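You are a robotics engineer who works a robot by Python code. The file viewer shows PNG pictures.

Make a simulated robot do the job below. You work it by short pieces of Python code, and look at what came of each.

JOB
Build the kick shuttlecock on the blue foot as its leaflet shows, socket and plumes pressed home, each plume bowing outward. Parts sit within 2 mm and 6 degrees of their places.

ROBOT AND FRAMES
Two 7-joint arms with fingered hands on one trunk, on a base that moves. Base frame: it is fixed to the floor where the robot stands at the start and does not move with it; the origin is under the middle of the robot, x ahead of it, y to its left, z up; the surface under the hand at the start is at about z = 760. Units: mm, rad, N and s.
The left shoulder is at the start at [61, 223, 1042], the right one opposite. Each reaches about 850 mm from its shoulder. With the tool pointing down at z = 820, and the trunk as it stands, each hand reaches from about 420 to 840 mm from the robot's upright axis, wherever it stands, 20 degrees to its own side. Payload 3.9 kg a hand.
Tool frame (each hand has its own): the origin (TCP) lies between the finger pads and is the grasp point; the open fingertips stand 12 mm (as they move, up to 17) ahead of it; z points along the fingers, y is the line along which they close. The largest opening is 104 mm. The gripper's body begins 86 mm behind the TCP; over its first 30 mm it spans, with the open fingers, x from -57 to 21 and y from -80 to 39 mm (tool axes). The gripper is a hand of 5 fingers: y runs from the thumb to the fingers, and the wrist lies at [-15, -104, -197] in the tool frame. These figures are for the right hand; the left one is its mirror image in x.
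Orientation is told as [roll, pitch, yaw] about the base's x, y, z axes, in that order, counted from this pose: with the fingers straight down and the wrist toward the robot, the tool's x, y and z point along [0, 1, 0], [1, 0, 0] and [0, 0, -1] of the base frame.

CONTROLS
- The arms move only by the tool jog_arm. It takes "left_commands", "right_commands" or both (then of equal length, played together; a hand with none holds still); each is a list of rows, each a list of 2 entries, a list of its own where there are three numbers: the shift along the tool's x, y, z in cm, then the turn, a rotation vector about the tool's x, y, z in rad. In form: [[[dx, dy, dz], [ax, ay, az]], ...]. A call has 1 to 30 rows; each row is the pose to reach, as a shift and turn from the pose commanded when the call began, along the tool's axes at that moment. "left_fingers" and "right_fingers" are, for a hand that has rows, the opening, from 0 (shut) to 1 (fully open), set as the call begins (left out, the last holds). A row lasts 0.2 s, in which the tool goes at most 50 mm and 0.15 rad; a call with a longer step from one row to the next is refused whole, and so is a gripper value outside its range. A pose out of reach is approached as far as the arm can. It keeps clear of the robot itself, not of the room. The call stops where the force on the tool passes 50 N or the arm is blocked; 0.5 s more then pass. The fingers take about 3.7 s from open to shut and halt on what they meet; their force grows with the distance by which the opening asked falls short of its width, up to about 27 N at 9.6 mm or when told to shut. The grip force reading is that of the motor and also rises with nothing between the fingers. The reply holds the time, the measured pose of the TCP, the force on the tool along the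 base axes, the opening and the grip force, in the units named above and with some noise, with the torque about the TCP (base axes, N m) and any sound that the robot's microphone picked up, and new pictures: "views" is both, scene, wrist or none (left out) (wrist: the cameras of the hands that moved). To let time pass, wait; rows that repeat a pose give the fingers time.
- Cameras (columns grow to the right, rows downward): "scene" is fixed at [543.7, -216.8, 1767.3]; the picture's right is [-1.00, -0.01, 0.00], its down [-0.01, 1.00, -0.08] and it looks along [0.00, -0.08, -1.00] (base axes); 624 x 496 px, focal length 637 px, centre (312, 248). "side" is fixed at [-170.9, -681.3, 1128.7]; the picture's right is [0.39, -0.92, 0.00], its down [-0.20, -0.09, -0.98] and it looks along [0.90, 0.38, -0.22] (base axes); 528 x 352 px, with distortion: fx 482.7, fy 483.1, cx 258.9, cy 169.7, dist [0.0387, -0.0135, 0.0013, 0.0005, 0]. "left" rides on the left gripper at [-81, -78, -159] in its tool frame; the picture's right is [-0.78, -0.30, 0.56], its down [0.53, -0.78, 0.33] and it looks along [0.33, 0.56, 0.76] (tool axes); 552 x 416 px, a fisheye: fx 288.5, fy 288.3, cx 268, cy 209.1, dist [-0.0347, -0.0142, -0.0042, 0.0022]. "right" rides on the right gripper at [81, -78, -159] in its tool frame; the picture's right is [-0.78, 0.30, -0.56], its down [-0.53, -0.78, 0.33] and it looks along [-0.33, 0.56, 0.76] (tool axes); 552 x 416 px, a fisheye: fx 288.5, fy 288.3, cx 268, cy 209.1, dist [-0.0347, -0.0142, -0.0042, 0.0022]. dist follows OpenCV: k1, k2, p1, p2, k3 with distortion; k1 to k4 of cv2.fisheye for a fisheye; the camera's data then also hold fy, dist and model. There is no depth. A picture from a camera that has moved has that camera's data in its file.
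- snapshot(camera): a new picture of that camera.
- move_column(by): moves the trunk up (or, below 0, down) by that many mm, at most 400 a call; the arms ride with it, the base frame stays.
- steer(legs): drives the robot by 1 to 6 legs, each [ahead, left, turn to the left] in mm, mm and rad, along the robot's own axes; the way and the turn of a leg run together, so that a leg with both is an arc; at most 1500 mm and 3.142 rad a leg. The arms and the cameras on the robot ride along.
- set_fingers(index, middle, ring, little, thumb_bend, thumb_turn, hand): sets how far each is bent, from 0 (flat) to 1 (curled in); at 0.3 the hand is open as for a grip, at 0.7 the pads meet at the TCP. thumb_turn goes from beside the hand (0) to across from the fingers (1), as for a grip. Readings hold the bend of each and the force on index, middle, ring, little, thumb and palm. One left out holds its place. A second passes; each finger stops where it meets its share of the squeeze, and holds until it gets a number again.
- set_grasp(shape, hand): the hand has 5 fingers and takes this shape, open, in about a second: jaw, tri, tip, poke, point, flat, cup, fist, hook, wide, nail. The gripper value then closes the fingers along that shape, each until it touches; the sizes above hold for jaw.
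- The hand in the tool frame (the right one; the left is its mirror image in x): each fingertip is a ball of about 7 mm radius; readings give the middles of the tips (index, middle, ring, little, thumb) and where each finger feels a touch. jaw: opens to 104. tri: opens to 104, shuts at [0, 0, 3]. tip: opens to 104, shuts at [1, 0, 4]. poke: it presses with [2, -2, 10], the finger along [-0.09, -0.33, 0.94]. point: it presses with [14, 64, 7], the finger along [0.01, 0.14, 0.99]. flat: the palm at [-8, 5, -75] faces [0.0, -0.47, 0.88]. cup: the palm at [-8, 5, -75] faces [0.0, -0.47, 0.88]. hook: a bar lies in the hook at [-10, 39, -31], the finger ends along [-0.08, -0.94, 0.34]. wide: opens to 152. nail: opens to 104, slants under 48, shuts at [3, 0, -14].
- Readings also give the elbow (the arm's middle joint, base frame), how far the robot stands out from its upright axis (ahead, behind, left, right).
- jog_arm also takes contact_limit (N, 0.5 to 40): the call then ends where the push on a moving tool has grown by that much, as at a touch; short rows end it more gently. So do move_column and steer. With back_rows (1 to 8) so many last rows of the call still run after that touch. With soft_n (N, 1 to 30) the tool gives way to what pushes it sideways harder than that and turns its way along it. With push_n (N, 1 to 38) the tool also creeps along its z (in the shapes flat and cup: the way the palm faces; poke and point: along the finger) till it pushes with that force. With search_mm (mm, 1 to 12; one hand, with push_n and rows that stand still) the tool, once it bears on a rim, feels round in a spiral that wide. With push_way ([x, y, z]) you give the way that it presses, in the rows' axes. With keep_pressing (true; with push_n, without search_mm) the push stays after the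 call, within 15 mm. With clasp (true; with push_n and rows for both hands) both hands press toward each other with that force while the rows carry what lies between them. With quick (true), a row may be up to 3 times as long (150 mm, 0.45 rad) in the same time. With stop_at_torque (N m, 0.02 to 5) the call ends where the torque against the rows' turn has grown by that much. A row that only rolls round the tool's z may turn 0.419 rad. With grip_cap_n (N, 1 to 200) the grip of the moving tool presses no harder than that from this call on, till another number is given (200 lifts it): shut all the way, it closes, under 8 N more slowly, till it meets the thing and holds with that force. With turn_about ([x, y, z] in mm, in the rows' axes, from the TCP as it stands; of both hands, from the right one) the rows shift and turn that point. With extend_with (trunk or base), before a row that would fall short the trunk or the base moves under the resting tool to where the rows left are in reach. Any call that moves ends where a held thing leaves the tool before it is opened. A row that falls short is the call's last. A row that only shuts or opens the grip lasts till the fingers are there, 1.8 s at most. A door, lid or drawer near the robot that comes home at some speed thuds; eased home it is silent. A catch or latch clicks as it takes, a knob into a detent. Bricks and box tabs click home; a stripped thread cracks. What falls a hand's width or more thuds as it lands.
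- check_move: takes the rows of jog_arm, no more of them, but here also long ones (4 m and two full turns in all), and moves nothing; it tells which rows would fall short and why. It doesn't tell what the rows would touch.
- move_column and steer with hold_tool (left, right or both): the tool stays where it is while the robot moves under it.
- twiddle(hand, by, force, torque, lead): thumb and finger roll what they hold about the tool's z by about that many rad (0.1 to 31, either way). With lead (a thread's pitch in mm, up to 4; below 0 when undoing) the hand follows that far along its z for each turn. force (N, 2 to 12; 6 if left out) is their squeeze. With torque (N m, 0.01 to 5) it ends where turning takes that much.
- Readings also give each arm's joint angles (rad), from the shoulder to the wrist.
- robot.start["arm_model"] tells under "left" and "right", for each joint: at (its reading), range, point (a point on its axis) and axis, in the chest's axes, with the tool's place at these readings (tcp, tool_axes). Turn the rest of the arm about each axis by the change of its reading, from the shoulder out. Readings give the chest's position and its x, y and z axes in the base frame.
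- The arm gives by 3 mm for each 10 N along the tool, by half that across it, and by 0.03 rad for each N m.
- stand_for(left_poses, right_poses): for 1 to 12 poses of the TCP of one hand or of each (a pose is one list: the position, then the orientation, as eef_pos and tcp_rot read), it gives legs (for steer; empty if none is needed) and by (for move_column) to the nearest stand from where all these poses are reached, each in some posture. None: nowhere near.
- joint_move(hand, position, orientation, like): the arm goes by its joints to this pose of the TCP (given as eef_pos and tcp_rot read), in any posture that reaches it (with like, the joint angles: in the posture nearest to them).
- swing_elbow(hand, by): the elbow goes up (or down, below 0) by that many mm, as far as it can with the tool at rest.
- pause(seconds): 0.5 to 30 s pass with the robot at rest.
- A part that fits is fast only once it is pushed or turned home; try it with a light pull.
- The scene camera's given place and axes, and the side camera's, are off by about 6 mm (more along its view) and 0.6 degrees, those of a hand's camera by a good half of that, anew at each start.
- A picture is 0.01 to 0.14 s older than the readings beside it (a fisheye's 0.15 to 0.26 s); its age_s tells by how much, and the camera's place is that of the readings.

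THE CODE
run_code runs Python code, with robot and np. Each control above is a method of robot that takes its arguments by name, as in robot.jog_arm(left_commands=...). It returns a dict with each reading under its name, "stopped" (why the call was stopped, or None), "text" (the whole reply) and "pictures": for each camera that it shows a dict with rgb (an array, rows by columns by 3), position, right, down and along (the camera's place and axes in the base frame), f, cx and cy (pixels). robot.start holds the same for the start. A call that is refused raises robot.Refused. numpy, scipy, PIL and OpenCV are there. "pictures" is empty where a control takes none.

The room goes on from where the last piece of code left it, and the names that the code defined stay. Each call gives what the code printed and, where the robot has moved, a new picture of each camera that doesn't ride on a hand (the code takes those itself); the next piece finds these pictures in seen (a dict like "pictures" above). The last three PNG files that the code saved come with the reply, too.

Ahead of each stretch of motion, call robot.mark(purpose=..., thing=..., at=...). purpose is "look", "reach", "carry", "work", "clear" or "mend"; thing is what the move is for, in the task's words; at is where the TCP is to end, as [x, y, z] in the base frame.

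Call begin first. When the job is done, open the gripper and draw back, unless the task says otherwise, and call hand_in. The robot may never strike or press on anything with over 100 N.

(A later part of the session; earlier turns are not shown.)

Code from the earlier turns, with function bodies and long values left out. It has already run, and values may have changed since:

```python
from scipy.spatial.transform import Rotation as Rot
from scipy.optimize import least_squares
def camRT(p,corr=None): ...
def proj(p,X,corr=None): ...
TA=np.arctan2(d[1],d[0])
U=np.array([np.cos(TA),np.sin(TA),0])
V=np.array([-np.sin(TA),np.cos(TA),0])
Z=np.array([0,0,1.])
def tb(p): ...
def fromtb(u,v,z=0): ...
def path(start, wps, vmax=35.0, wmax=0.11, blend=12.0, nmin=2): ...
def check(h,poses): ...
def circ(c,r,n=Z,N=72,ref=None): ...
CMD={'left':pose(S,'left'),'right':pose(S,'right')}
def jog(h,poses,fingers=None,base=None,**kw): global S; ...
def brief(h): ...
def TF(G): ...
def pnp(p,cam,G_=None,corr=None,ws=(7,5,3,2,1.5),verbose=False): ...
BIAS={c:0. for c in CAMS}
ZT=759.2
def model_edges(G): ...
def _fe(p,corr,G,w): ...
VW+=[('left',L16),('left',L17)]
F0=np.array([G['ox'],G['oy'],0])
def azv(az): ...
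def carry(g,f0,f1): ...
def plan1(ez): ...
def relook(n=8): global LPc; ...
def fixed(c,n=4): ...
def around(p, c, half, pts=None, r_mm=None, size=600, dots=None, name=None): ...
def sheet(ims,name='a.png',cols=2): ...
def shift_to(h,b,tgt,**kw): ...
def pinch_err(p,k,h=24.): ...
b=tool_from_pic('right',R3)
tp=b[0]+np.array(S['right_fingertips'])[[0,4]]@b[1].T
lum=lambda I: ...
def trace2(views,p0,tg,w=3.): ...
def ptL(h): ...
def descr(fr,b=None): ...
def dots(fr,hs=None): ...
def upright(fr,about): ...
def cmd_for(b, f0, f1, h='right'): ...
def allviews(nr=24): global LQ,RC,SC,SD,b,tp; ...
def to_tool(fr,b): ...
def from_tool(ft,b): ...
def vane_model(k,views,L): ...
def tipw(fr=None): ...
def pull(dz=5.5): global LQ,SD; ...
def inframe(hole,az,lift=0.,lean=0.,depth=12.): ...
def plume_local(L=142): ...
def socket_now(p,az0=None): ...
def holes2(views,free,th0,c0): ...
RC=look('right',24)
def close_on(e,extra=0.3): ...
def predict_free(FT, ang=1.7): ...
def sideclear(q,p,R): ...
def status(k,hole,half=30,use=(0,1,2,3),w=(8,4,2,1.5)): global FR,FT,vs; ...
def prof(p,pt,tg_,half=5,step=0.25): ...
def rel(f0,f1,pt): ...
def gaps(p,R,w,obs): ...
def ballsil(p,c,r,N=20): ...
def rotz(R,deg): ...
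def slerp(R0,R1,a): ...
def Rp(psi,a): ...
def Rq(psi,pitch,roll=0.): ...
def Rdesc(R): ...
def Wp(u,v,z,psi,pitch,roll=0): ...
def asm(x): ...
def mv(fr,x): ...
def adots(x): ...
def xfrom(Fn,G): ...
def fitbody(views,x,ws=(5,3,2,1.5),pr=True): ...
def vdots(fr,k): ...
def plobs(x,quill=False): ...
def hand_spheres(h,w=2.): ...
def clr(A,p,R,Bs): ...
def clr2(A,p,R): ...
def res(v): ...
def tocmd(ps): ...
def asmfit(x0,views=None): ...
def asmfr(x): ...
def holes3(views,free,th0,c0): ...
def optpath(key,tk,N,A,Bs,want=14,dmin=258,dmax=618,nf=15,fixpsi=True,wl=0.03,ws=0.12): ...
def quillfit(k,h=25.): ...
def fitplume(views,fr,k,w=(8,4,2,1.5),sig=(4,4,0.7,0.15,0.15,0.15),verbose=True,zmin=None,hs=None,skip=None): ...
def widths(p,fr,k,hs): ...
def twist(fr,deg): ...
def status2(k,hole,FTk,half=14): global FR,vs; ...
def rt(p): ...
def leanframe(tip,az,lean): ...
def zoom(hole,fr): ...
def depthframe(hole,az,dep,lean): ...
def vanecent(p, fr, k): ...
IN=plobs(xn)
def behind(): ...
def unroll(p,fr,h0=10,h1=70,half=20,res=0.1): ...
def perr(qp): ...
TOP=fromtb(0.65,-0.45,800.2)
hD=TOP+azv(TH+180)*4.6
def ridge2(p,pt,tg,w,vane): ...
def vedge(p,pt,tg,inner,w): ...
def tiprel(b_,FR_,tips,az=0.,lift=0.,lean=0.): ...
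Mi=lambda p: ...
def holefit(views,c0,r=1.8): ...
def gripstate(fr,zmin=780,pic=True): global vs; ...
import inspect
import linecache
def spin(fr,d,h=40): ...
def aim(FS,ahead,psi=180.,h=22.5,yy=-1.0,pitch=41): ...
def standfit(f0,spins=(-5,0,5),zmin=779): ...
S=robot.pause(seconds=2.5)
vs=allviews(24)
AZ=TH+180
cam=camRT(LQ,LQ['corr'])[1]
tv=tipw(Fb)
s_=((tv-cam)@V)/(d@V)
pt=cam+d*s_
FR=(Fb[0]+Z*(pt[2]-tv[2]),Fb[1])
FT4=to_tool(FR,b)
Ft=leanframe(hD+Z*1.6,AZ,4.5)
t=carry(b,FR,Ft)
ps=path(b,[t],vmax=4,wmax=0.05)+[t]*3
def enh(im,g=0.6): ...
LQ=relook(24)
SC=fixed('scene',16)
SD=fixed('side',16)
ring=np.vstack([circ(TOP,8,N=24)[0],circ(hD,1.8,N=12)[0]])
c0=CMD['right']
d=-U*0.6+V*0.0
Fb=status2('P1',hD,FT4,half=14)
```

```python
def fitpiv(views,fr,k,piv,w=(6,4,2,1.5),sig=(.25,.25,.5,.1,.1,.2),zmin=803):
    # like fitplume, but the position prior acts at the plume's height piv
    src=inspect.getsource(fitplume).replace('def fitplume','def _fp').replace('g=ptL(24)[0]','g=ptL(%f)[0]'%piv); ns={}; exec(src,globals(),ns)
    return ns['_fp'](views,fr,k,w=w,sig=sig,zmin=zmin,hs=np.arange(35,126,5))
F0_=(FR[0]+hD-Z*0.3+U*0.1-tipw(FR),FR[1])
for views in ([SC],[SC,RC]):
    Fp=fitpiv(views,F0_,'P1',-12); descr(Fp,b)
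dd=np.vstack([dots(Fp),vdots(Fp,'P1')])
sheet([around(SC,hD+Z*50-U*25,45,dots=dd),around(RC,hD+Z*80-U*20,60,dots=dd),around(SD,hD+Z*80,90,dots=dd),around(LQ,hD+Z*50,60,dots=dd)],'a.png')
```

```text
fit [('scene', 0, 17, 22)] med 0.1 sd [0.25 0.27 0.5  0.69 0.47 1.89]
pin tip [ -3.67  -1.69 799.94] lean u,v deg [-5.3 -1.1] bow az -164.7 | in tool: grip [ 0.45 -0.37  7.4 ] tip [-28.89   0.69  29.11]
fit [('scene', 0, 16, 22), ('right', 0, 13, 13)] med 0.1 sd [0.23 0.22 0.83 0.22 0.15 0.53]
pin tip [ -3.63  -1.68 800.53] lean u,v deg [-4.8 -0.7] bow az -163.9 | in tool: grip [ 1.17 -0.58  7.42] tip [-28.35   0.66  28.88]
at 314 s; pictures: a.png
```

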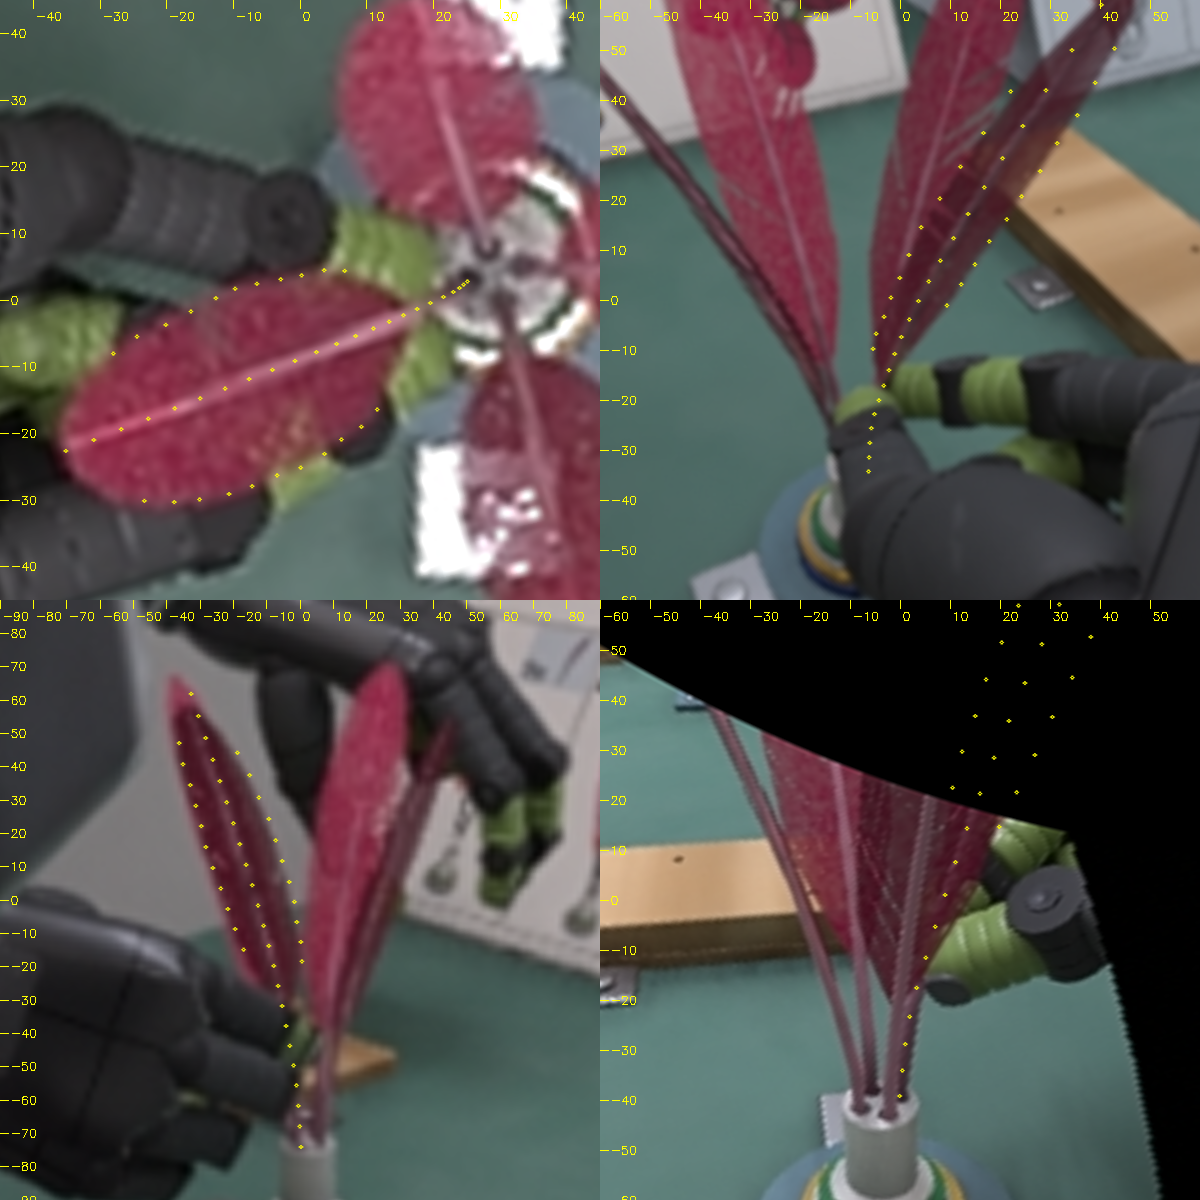

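```python
FR=Fp; FT4=to_tool(FR,b); hD2=hD+U*0.1-V*0.05
ps=[carry(b,FR,depthframe(hD2,195,d_,l_)) for d_,l_ in ((0.7,4.6),(2.5,4.1),(4.5,3.3),(6.5,2.3),(8.1,1.4),(9.0,0.8))]
for t in ps: print(tb(t[0]).round(1),Rdesc(t[1]),gaps(*t,-1,IN))
c0=CMD['right']; off=c0[0]-b[0]-U*0.3; dR=b[1].T@c0[1]
ps+=[ps[-1]]*3
if check('right',tocmd(ps)):
    jog('right',tocmd(ps),contact_limit=1.5); brief('right'); print(S.get('right_touch'))
Fb=status2('P1',hD,FT4,half=14); zoom(hD,FR)
```

```text
[-16.5  -4.6 837.8] [ 5.4 26.7  3.5] {'in1:thumb': 1.8, 'in2:index': 6.0}
[-16.1  -4.5 836.1] [ 5.4 27.2  3.5] {'in1:thumb': 2.0, 'in2:index': 6.0}
[-15.6  -4.3 834.3] [ 5.3 28.   3.3] {'in1:thumb': 2.1, 'in2:index': 5.9}
[-14.9  -4.2 832.5] [ 5.3 29.   3.2] {'in1:thumb': 2.2, 'in2:index': 5.1}
[-14.4  -4.  831. ] [ 5.2 29.9  3. ] {'in1:thumb': 1.9, 'in2:index': 4.5}
[-14.   -3.9 830.3] [ 5.2 30.5  2.9] {'in1:thumb': 1.6, 'in2:index': 4.1}
every row is in reach
t 316.4 stop: None | pos [514.9, -279.9, 831.4] rot [1.048, 0.047, -1.785] err [ 0.2 -0.9 -0.1] [-4. -2.  3.] F [0.2, -0.4, 0.6] w 0.0 g 3.6 ff [3.1, 0.0, 0.1, 0.0, 3.2, 0.1] elbow [405.2, -384.8, 1101.2]
   q [1.967, -0.042, -2.157, 1.88, 1.227, -2.014, -2.21] tips [[0.6, 6.0, 3.8], [-8.3, -3.5, -54.8], [1.9, -6.0, 2.6]] {'left_mean force': [-0.34, -0.04, 0.33], 'right_mean force': [0.19, 0.11, 0.25], 'right_touch': [[3.0, 1.1, 4.1], None, None, None, [3.2, -0.9, 4.7]]}
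[[3.0, 1.1, 4.1], None, None, None, [3.2, -0.9, 4.7]]
pnp 144 med 0.09 [ 0.694 -0.833 -0.58 ] [-4.984  4.153 -0.46 ]
tool by picture [ 513.757 -279.32   830.266] [ 1.044  0.053 -1.785]
pnp 214 med 0.08 [-0.56  -0.482  1.556] [ 0.596  4.258 -0.549]
carried: pin tip [ -4.19  -1.35 791.25] lean u,v deg [-1.  -0.3] bow az -165.1 | in tool: grip [ 1.17 -0.58  7.42] tip [-28.35   0.66  28.88]
fit [('right', 0, 10, 12), ('left', 5, 1, 0), ('scene', 0, 10, 22)] med 0.11 sd [0.29 0.26 0.91 0.28 0.17 0.77]
pin tip [ -2.77  -1.18 791.64] lean u,v deg [-1.2 -1.6] bow az -167.9 | in tool: grip [ 2.09 -0.    8.26] tip [-27.3    0.6   29.92]
hole [ -3.8   -1.62 800.2 ]
{'in1': (2.9, 'thumb'), 'in2': (4.5, 'index'), 'in3': (12.3, 'thumb')}
at 316 s; pictures: scene, side, a.png, b.png
```

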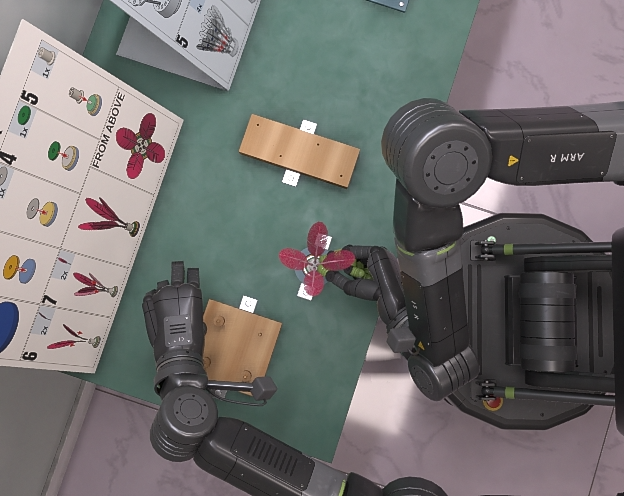

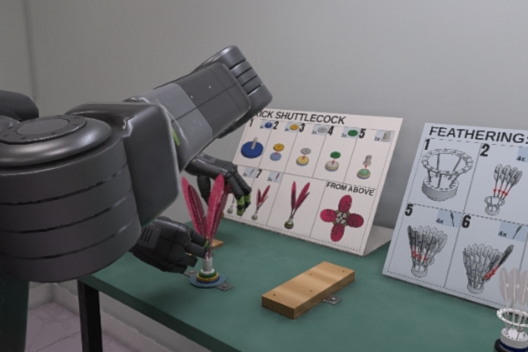

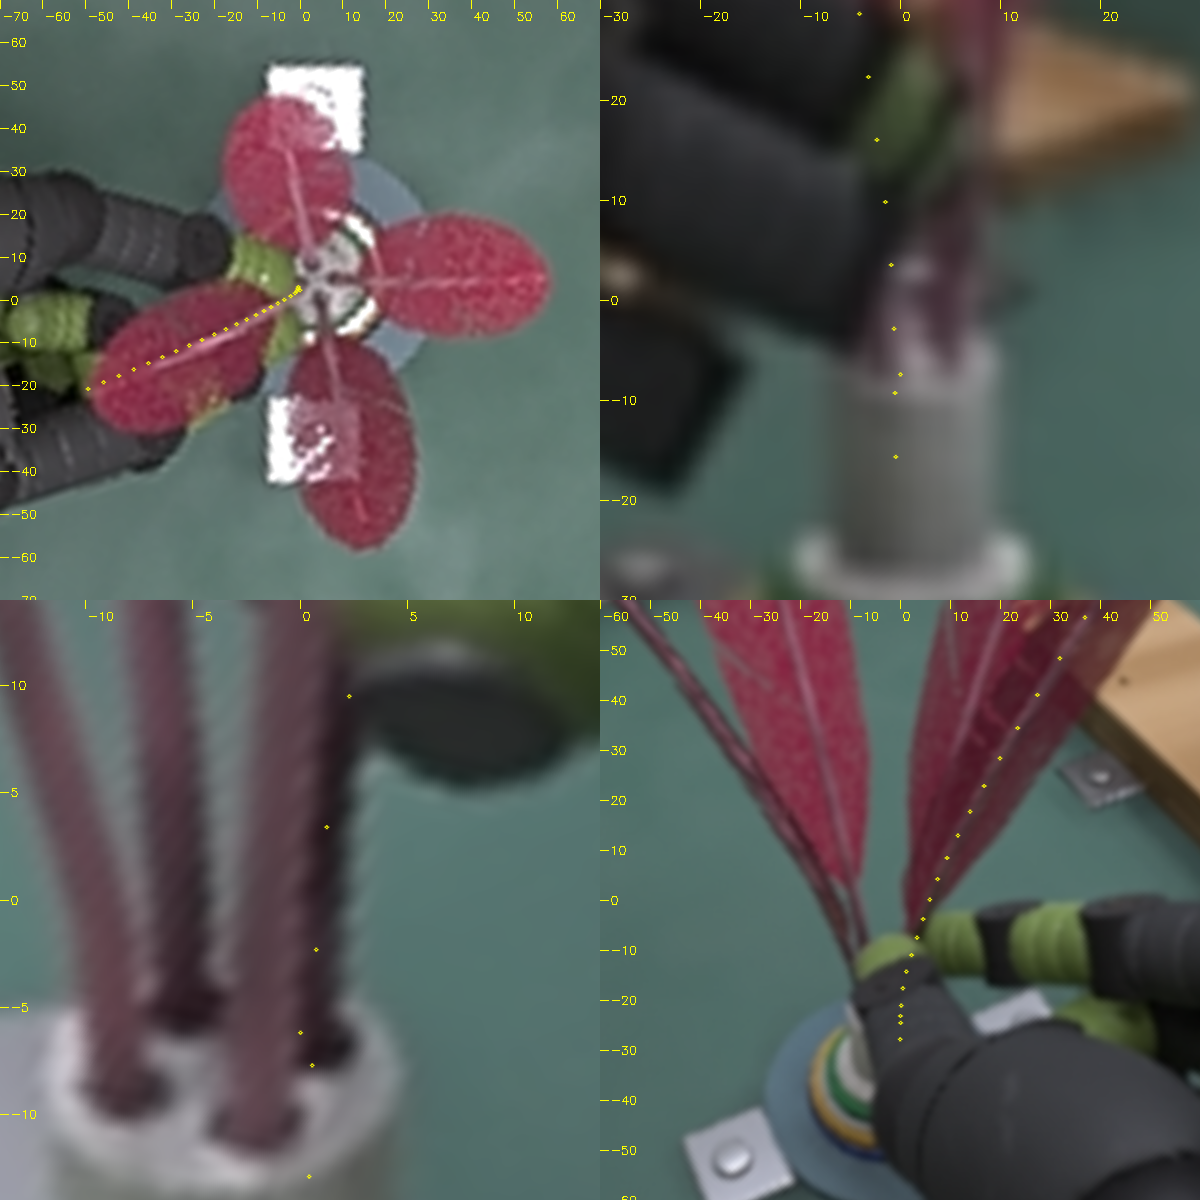

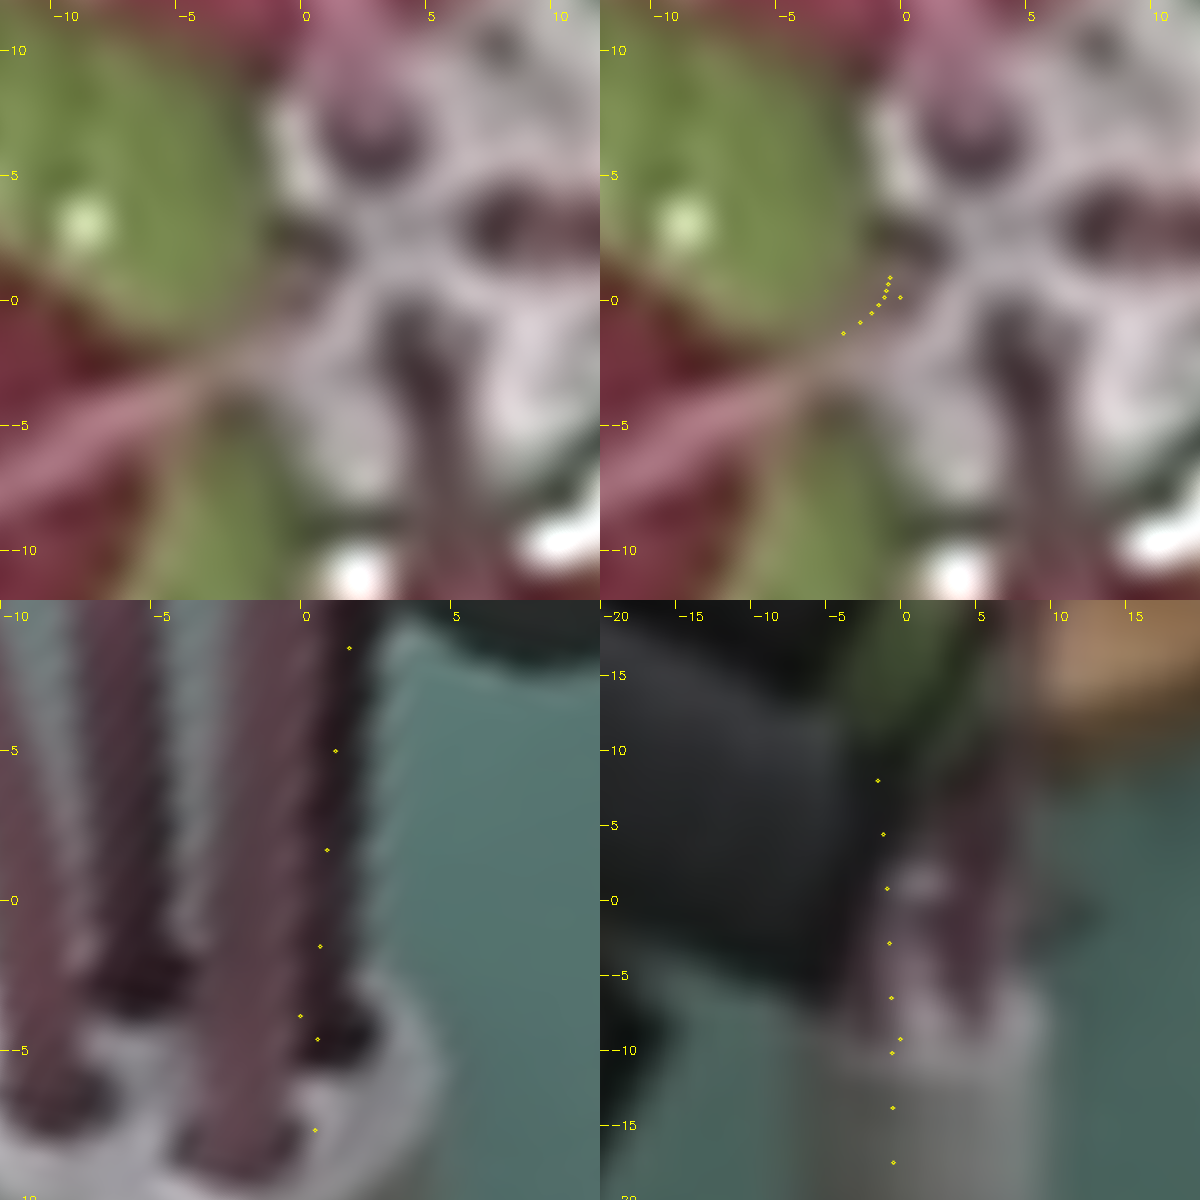

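```python
SC=fixed('scene',16)
def crown(p,top,th,F4=None):
    Fs=[(inframe(top+azv(th+a)*4.6,th+a),k) for a,k in ((90,'P4'),(-90,'P3'),(0,'P2'),(180,'P1'))]
    if F4 is not None: Fs[3]=(F4,'P1')
    cs=[vanecent(p,F_,k) for F_,k in Fs]
    print('vane ends',[tb(c).round(1) for c in cs])
    print('az from top',[round(float(np.degrees(np.arctan2((c-top)@V,(c-top)@U))),1) for c in cs],'r',[round(float(np.linalg.norm((c-top)[:2])),1) for c in cs])
    return Fs,cs
def topfit(views,c0):
    # socket's top: rim seen from the side camera and the left camera, holes from above
    return holes3(views,[0,90,180,270],12.,c0)
top=TOP+U*-0.7+V*0.9
print([ (tb(a).round(2),round(b_,1)) for a,b_ in [holes3([(SC,[0,1,2,3]),(LQ,[0,1,2,3])],[0,90,180,270],12.,top)]])
h4=top+azv(192)*4.6
F0_=(FR[0]+(h4-Z*8.9)-tipw(FR),FR[1])
for views in ([SC],[SC,RC]):
    Fp=fitpiv(views,F0_,'P1',-3); descr(Fp,b)
Fs,cs=crown(SC,top,12,Fp)
G=[]
for (F_,k) in Fs[:3]:
    g_=fitpiv([SC,RC],F_,k,0,sig=(.3,.3,.3,.05,.05,.1)); descr(g_); G.append(g_)
dd=np.vstack([dots(Fp),vdots(Fp,'P1')]+[dots(g_) for g_ in G]+[vdots(g_,k) for g_,(F_,k) in zip(G,Fs)])
ring=np.vstack([circ(top,8,N=24)[0]]+[top+azv(12+a)*4.6 for a in (0,90,180,270)])
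sheet([around(SC,top+Z*50,62,dots=dd),around(RC,top+Z*80,70,dots=dd),around(SC,top,12,dots=ring),around(LQ,top,12,dots=ring)],'a.png')
```

```text
[(array([  0.2 ,   0.31, 800.07]), np.float64(11.6))]
fit [('scene', 0, 14, 22)] med 0.08 sd [0.25 0.56 0.5  1.02 0.41 2.42]
pin tip [ -4.21  -1.54 791.33] lean u,v deg [-1.  -1.2] bow az -165.8 | in tool: grip [1.2  0.1  7.29] tip [-28.3    0.84  28.8 ]
fit [('scene', 0, 14, 22), ('right', 0, 16, 13)] med 0.12 sd [0.43 0.42 1.09 0.3  0.18 0.56]
pin tip [ -3.83  -0.25 792.07] lean u,v deg [-0.8 -2.1] bow az -167.8 | in tool: grip [ 2.09 -0.68  7.45] tip [-27.47  -0.45  28.89]
vane ends [array([ -9.9,  42.2, 918.3]), array([ 10. , -44.8, 918.3]), array([ 43.9,   8.9, 918.3]), array([-44.6, -16.2, 921.4])]
az from top [103.2, -77.5, 10.9, -159.5] r [42.9, 46.3, 44.8, 47.6]
fit [('scene', 0, 13, 22), ('right', 0, 1, 6)] med 0.06 sd [0.25 0.24 0.3  0.59 0.24 1.69]
pin tip [ -1.01   4.95 788.17] lean u,v deg [0.1 0.5] bow az 101.4 
fit [('scene', 0, 9, 18), ('right', 0, 11, 14)] med 0.09 sd [0.27 0.28 0.55 0.32 0.21 0.66]
pin tip [  1.24  -3.82 788.41] lean u,v deg [ 0.  -0.4] bow az -78.4 
fit [('scene', 0, 15, 22), ('right', 0, 13, 15)] med 0.14 sd [0.35 0.27 0.3  0.55 0.31 1.27]
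pin tip [  4.27   1.54 788.17] lean u,v deg [1.3 0.2] bow az 10.2
at 316 s; pictures: a.png
```

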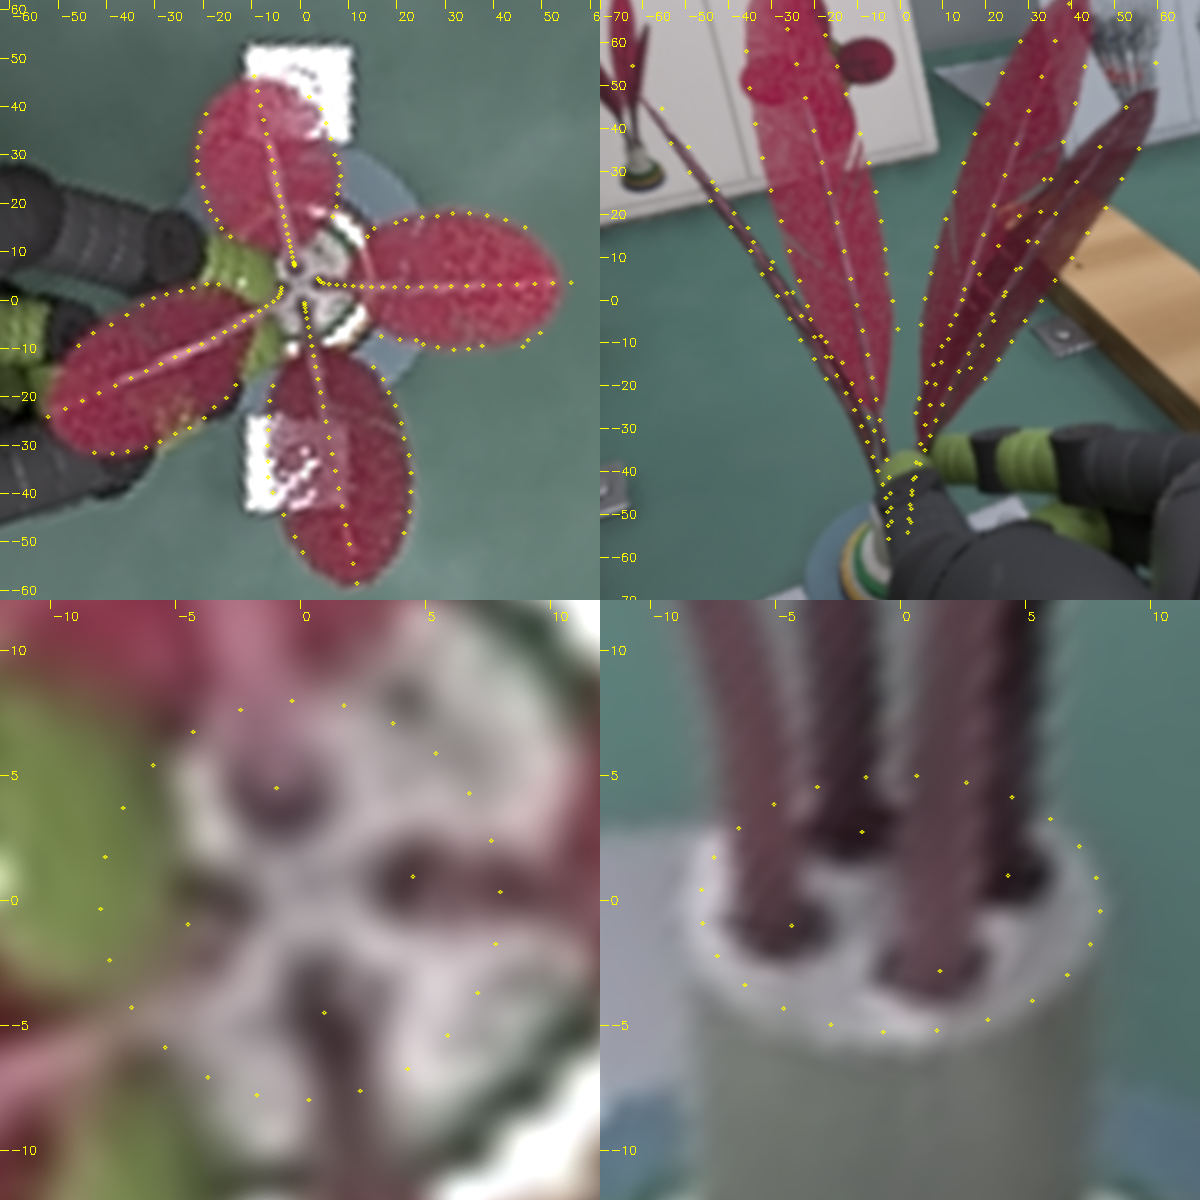

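```python
top=fromtb(0.2,0.3,800.2); TH2=11.5; h4=top+azv(TH2+180)*4.6
piv=h4-Z*3; M=Rot.from_rotvec(Z*np.radians(-1.2)).as_matrix()@Rot.from_rotvec(azv(TH2)*np.radians(-1.3)).as_matrix()
t=(piv+M@(b[0]-piv)-Z*1.0,M@b[1]); print(tb(b[0]),tb(t[0]),Rdesc(t[1])); descr((piv+M@(Fp[0]-piv)-Z,M@Fp[1]))
FR=Fp; FT4=to_tool(FR,b)
c0=CMD['right']; off=c0[0]-b[0]-V*0.3; dR=b[1].T@c0[1]
ps=path(b,[t],vmax=3,wmax=0.05)+[t]*3
jog('right',tocmd(ps),contact_limit=1.5); brief('right'); print(S.get('right_touch'))
def measure4(depth):
    global vs,SC,top,TH2,h4,Fp,G
    vs=allviews(); SC=fixed('scene',16); FR=from_tool(FT4,b); descr(FR,b)
    top,th_=holes3([(SC,[0,1,2,3]),(LQ,[0,1,2,3])],[0,90,180,270],TH2,top); print('top',tb(top).round(2),round(th_,1)); top[2]=800.2
    h4=top+azv(TH2+180)*4.6
    F0_=(FR[0]+(h4-Z*depth)-tipw(FR),FR[1])
    for views in ([SC],[SC,RC]):
        Fp=fitpiv(views,F0_,'P1',-3); descr(Fp,b)
    Fs,cs=crown(SC,top,TH2,Fp); G=[]
    for (F_,k) in Fs[:3]:
        g_=fitpiv([SC,RC],F_,k,0,sig=(.3,.3,.3,.05,.05,.1)); descr(g_); G.append(g_)
    dd=np.vstack([dots(Fp),vdots(Fp,'P1')]+[dots(g_) for g_ in G])
    ring=np.vstack([circ(top,8,N=24)[0]]+[top+azv(TH2+a)*4.6 for a in (0,90,180,270)])
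    sheet([around(SC,top+Z*50,62,dots=dd),around(RC,top+Z*80,70,dots=dd),around(SC,top,12,dots=ring),around(LQ,top,40)],'a.png')
measure4(9.8)
```

```text
[-14.713  -3.69  830.266] [-14.909  -2.733 829.279] [ 3.9 30.1  1.7]
pin tip [ -3.8   -0.37 791.06] lean u,v deg [-1.  -0.8] bow az -169.0 
t 317.6 stop: None | pos [515.7, -279.2, 830.9] rot [1.051, 0.029, -1.803] err [ 1.  -0.9  0.4] [ 0. -4.  5.] F [0.5, 0.1, 0.0] w 0.0 g 3.8 ff [3.3, 0.0, 0.0, 0.1, 3.3, 0.0] elbow [403.4, -376.6, 1101.2]
   q [1.969, -0.065, -2.173, 1.855, 1.253, -2.012, -2.206] tips [[0.6, 6.0, 3.8], [-8.3, -3.5, -54.8], [0.6, -6.5, 2.9]] {'left_mean force': [-0.12, 0.42, -0.64], 'right_mean force': [-0.03, 0.06, 0.1], 'right_touch': [[3.0, 1.0, 5.0], None, None, None, [1.7, -1.0, 4.6]]}
[[3.0, 1.0, 5.0], None, None, None, [1.7, -1.0, 4.6]]
Traceback (most recent call last):
  File "code78", line 14, in allviews
    RC=look('right',nr); LQ=relook(); SC=fixed('scene'); SD=fixed('side'); b=tool_from_pic('right',RC); tp=b[0]+np.array(S['right_fingertips'])[[0,4]]@b[1].T
  File "code39", line 8, in look
    p=snap(h,n); p['cam']=h; pnp(p,h,verbose=True); t,R=tool_from_pic(h,p); print('tool by picture',t,R2rpy(R)); return p
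                             ~~~^^^^^^^^^^^^^^^^^^
  File "code35", line 41, in pnp
    G_=G_ or G; x=np.array(C[cam] if corr is None else corr); Pn=model_edges(G_)[0]
                                                                 ~~~~~~~~~~~^^^^
  File "code42", line 13, in model_edges
    p,d=circ([0,0,G['nh']],G['nr'],N=60); k=np.abs(d[:,0])>0.45
                  ~^^^^^^
TypeError: list indices must be integers or slices, not str
at 318 s; pictures: scene, side
```

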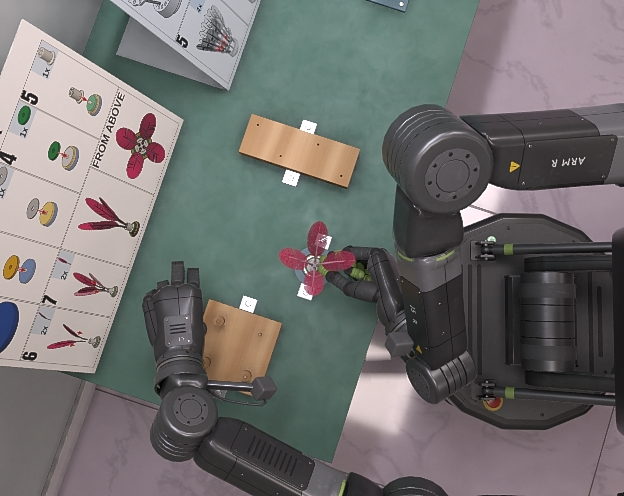

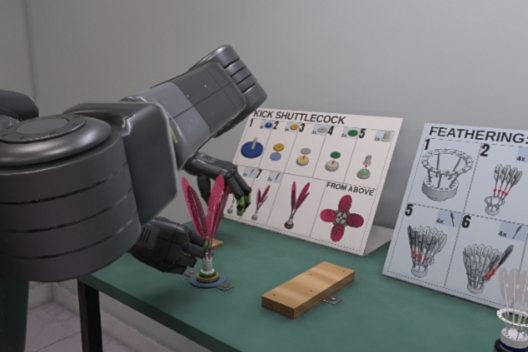

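```python
import re,gc
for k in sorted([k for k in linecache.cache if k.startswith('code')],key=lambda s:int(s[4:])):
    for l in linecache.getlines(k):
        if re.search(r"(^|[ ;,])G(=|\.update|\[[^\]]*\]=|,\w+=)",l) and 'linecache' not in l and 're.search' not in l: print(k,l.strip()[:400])
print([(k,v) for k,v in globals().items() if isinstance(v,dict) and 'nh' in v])
print([o for o in gc.get_objects() if isinstance(o,dict) and 'nh' in o and 'nr' in o and len(o)<60])
```

```text
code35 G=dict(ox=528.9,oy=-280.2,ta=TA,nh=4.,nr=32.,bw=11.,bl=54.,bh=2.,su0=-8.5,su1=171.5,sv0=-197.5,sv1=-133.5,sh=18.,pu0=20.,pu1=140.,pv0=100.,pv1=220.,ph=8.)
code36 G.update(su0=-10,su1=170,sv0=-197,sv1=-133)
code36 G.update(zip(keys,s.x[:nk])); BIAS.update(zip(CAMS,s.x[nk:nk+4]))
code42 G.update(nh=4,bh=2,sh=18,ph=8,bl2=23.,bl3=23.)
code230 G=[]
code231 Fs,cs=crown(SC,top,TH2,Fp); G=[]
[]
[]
at 318 s; pictures: none, as the robot has not moved
```

```python
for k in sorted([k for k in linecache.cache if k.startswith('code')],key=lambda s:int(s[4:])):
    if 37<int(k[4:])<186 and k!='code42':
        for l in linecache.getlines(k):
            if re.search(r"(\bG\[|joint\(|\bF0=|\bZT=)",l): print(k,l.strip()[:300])
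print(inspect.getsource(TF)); print(F0,ZT,TA,np.arctan2(U[1],U[0]))
G=dict(ox=F0[0],oy=F0[1],ta=TA,nh=4.,nr=32.,bw=11.,bl=54.,bh=2.,su0=-10,su1=170,sv0=-197,sv1=-133,sh=18.,pu0=20.,pu1=140.,pv0=100.,pv1=220.,ph=8.,bl2=23.,bl3=23.)
keys_=['nh','nr','bw','bl','bl2','bl3','sh','ph','pu0','pu1','pv0','pv1','su0','su1','sv0','sv1']
VV=VW+[('right',RC),('left',LQ)]
for w_ in (3,1.5,1.5):
    D_=[_fe(p,p['corr'],G,w_) for c_,p in VV]
    def ff(x):
        g=dict(G); g.update(zip(keys_,x)); Pn=model_edges(g)[0]
        return np.concatenate([(((proj(p,Pn[ok],p['corr'])-e[ok])*nr[ok]).sum(1)+BIAS[c_])/0.2 for (c_,p),(e,nr,ok) in zip(VV,D_)])
    s_=least_squares(ff,[G[k] for k in keys_],loss='soft_l1'); G.update(zip(keys_,s_.x)); print({k:round(float(G[k]),2) for k in keys_},np.median(np.abs(s_.fun))*0.2)
for p in (RC,LQ):
    q_=dict(p); old=p['corr'].copy(); pnp(q_,p['cam'],corr=old,ws=(2,1.5),verbose=True); print((q_['corr']-old).round(4))
```

```text
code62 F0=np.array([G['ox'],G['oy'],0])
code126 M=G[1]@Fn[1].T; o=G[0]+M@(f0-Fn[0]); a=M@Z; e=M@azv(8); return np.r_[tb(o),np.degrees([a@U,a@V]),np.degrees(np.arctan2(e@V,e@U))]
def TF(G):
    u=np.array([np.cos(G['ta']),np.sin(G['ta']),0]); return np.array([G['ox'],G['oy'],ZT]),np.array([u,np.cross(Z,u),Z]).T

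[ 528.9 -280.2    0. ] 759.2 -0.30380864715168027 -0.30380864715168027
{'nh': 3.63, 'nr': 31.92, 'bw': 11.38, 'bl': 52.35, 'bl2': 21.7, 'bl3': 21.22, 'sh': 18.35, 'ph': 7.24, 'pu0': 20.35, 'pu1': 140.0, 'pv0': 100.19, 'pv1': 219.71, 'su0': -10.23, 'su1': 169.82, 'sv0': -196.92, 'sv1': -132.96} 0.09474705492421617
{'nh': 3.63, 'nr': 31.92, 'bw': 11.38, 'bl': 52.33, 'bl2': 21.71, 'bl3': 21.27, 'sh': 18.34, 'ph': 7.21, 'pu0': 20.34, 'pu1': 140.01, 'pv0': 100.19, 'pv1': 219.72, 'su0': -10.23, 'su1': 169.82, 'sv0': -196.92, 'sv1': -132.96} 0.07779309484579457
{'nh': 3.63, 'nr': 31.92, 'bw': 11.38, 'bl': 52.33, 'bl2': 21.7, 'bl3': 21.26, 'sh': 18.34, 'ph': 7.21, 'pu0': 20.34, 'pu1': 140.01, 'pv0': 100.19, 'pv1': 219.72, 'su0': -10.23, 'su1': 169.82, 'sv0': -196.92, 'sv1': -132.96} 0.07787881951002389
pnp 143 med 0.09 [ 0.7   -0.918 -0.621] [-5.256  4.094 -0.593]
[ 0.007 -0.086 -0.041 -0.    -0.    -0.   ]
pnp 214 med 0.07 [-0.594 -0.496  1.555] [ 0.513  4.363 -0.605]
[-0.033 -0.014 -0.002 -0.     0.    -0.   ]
at 318 s; pictures: none, as the robot has not moved
```

```python
GSAVE=dict(G)
def measure4(depth):
    global vs,SC,top,h4,Fp,GP
    vs=allviews(); SC=fixed('scene',16); FR=from_tool(FT4,b); descr(FR,b)
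    top,th_=holes3([(SC,[0,1,2,3]),(LQ,[0,1,2,3])],[0,90,180,270],TH2,top); print('top',tb(top).round(2),round(th_,1)); top[2]=800.2
    h4=top+azv(TH2+180)*4.6
    F0_=(FR[0]+(h4-Z*depth)-tipw(FR),FR[1])
    for views in ([SC],[SC,RC]):
        Fp=fitpiv(views,F0_,'P1',-3); descr(Fp,b)
    Fs,cs=crown(SC,top,TH2,Fp); GP=[]
    for (F_,k) in Fs[:3]:
        g_=fitpiv([SC,RC],F_,k,0,sig=(.3,.3,.3,.05,.05,.1)); descr(g_); GP.append(g_)
    dd=np.vstack([dots(Fp),vdots(Fp,'P1')]+[dots(g_) for g_ in GP])
    ring=np.vstack([circ(top,8,N=24)[0]]+[top+azv(TH2+a)*4.6 for a in (0,90,180,270)])
    sheet([around(SC,top+Z*50,62,dots=dd),around(RC,top+Z*80,70,dots=dd),around(SD,top+Z*70,90),around(LQ,top,40)],'a.png')
measure4(9.8)
```

```text
pnp 131 med 0.08 [ 0.545  0.431 -0.145] [-6.175  2.155  1.165]
tool by picture [ 513.566 -278.849  828.984] [ 1.047  0.034 -1.804]
pnp 215 med 0.08 [-0.414 -0.304  1.451] [ 0.76   4.019 -0.675]
pin tip [ -3.93  -0.74 790.78] lean u,v deg [-1.  -1.1] bow az -168.8 | in tool: grip [ 2.09 -0.68  7.45] tip [-27.47  -0.45  28.89]
top [  0.11   0.22 799.99] 11.9
fit [('scene', 0, 16, 22)] med 0.09 sd [0.26 0.36 0.51 0.82 0.41 2.07]
pin tip [ -4.31  -0.79 790.46] lean u,v deg [-1.1 -1.4] bow az -167.1 | in tool: grip [ 1.59 -0.33  7.24] tip [-27.94  -0.41  28.71]
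fit [('scene', 0, 16, 22), ('right', 0, 13, 12)] med 0.09 sd [0.35 0.23 0.7  0.23 0.15 0.56]
pin tip [ -3.85  -0.64 790.68] lean u,v deg [-1.2 -1.4] bow az -166.9 | in tool: grip [ 1.99 -0.49  7.52] tip [-27.53  -0.54  29.01]
vane ends [array([ -9.8,  41.7, 918.3]), array([ 10. , -45.5, 918.3]), array([ 43.9,   8.5, 918.3]), array([-45.7, -15.6, 919.9])]
az from top [103.4, -77.8, 10.7, -161.0] r [42.7, 46.8, 44.6, 48.4]
fit [('scene', 0, 13, 22), ('right', 0, 0, 12)] med 0.1 sd [0.27 0.27 0.29 0.39 0.21 1.07]
pin tip [ -1.03   4.57 788.22] lean u,v deg [0.8 0.4] bow az 105.1 
fit [('scene', 0, 9, 18), ('right', 0, 12, 15)] med 0.07 sd [0.26 0.26 0.9  0.31 0.25 0.64]
pin tip [  1.28  -4.04 789.24] lean u,v deg [ 0.  -0.5] bow az -78.3 
fit [('scene', 0, 11, 22), ('right', 0, 16, 14)] med 0.15 sd [0.34 0.36 0.39 0.75 0.3  1.67]
pin tip [  4.34   1.55 788.08] lean u,v deg [ 1.6 -0.6] bow az 12.9
at 318 s; pictures: a.png
```

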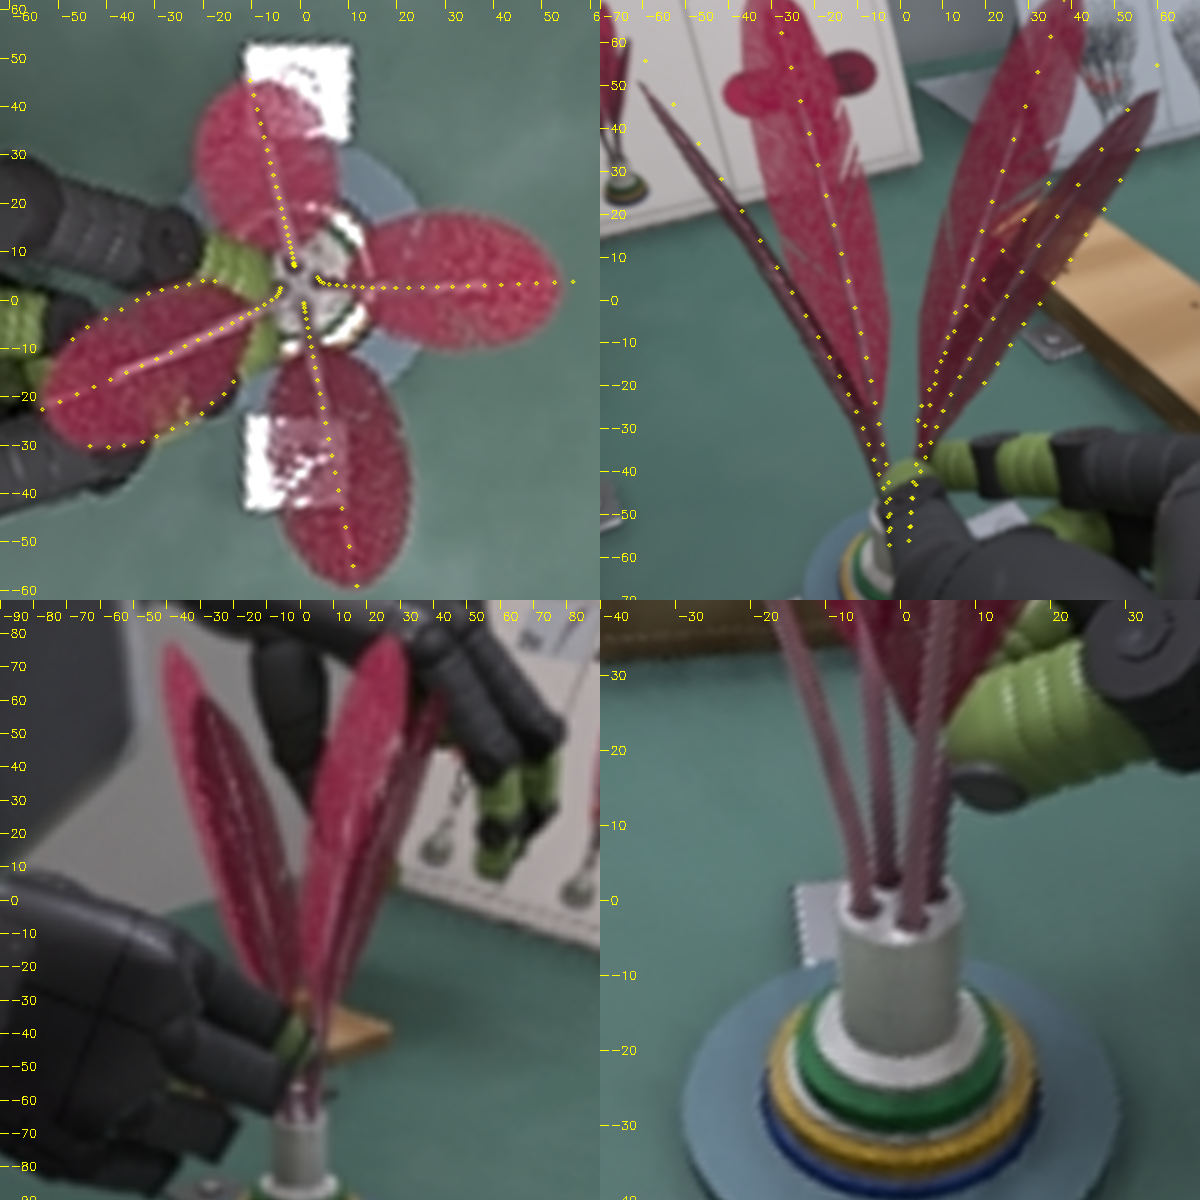

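```python
FR=Fp; FT4=to_tool(FR,b); b_pre=b
robot.mark(purpose='work',thing='fourth plume',at=[float(x) for x in b[0]-Z*3.5])
c0=CMD['right']; c_pre=c0; z_pre=S['right_eef_pos'][2]; lat=U*0.3+V*0.4
def rep(): print(S['clock'],S['stopped'],'dz',round(S['right_eef_pos'][2]-z_pre,1),'cmd',round(CMD['right'][0][2]-c_pre[0][2],1),'F',S.get('right_mean force'),S['right_ft_force'],'ff',S['right_finger forces'],S['right_fingertips'][0],S['right_fingertips'][4],S.get('right_touch'),S.get('heard'))
jog('right',[(c0[0]+lat*a-Z*z_,c0[1]) for a,z_ in ((0.4,0.7),(0.8,1.6),(1,2.4),(1,3.0),(1,3.0),(1,3.0))]); rep()
dz=3.0
while S.get('heard') is None and dz<7 and S['right_finger forces'][0]>1.5 and S['right_mean force'][2]<4.5:
    dz+=0.8; jog('right',[(c0[0]+lat-Z*dz,c0[1])]*3); rep()
```

```text
318.9 None dz -3.3 cmd -3.0 F [-0.32, -0.6, 1.56] [-0.3, -0.9, 0.8] ff [3.5, 0.1, 0.1, 0.0, 3.3, 0.0] [0.6, 6.0, 3.8] [0.6, -6.5, 2.9] [[3.4, 0.9, 4.4], None, None, None, [3.1, -0.5, 4.9]] snap
at 319 s; pictures: scene, side
```

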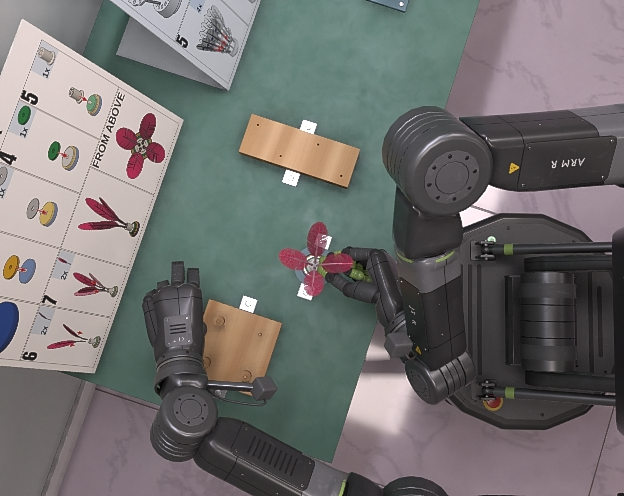

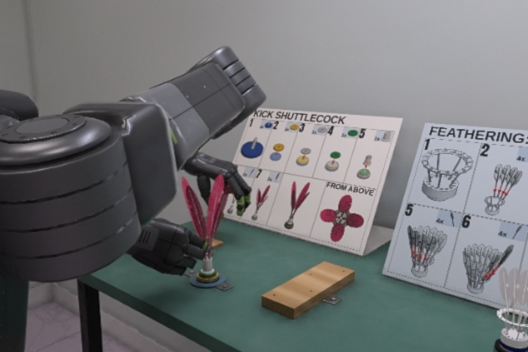

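```python
measure4(12); LQ_seat=LQ; SD_seat=SD; b_seat=b
```

```text
pnp 138 med 0.1 [ 1.954  0.256 -0.478] [-3.451  3.532 -0.309]
tool by picture [ 514.352 -277.772  826.547] [ 1.047  0.034 -1.803]
pnp 216 med 0.08 [-0.396 -0.308  1.605] [ 0.629  4.055 -0.662]
pin tip [ -3.43   0.62 788.24] lean u,v deg [-1.2 -1.4] bow az -166.9 | in tool: grip [ 1.99 -0.49  7.52] tip [-27.53  -0.54  29.01]
top [  0.15   0.26 800.01] 12.2
fit [('scene', 0, 16, 22)] med 0.09 sd [0.25 0.27 0.51 0.8  0.4  2.22]
pin tip [ -4.41  -0.99 788.25] lean u,v deg [-0.5  0.2] bow az -167.9 | in tool: grip [1.78 0.01 6.94] tip [-28.01   0.99  28.04]
fit [('scene', 0, 15, 22), ('right', 0, 12, 15)] med 0.13 sd [0.4  0.22 0.76 0.21 0.16 0.53]
pin tip [ -3.57  -0.74 788.48] lean u,v deg [-0.6  0.4] bow az -167.3 | in tool: grip [ 2.37 -0.25  7.53] tip [-27.39   0.79  28.66]
vane ends [array([ -9.9,  42.3, 918.3]), array([ 10.1, -44.7, 918.3]), array([ 43.9,   9. , 918.3]), array([-43.5, -10.2, 918.3])]
az from top [103.4, -77.6, 11.3, -166.5] r [43.2, 46.1, 44.6, 44.9]
fit [('scene', 0, 14, 22), ('right', 0, 0, 11)] med 0.1 sd [0.31 0.33 0.31 0.65 0.18 1.71]
pin tip [ -1.03   4.69 788.16] lean u,v deg [0.4 0.6] bow az 103.0 
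fit [('scene', 0, 8, 16), ('right', 0, 12, 14)] med 0.06 sd [0.32 0.29 0.55 0.31 0.24 0.65]
pin tip [  1.54  -3.96 788.41] lean u,v deg [-0.1 -0.2] bow az -78.3 
fit [('scene', 0, 11, 22), ('right', 0, 15, 14)] med 0.17 sd [0.45 0.4  0.33 0.69 0.35 1.53]
pin tip [  4.42   1.77 788.13] lean u,v deg [ 1.5 -0.4] bow az 12.8
at 319 s; pictures: a.png
```

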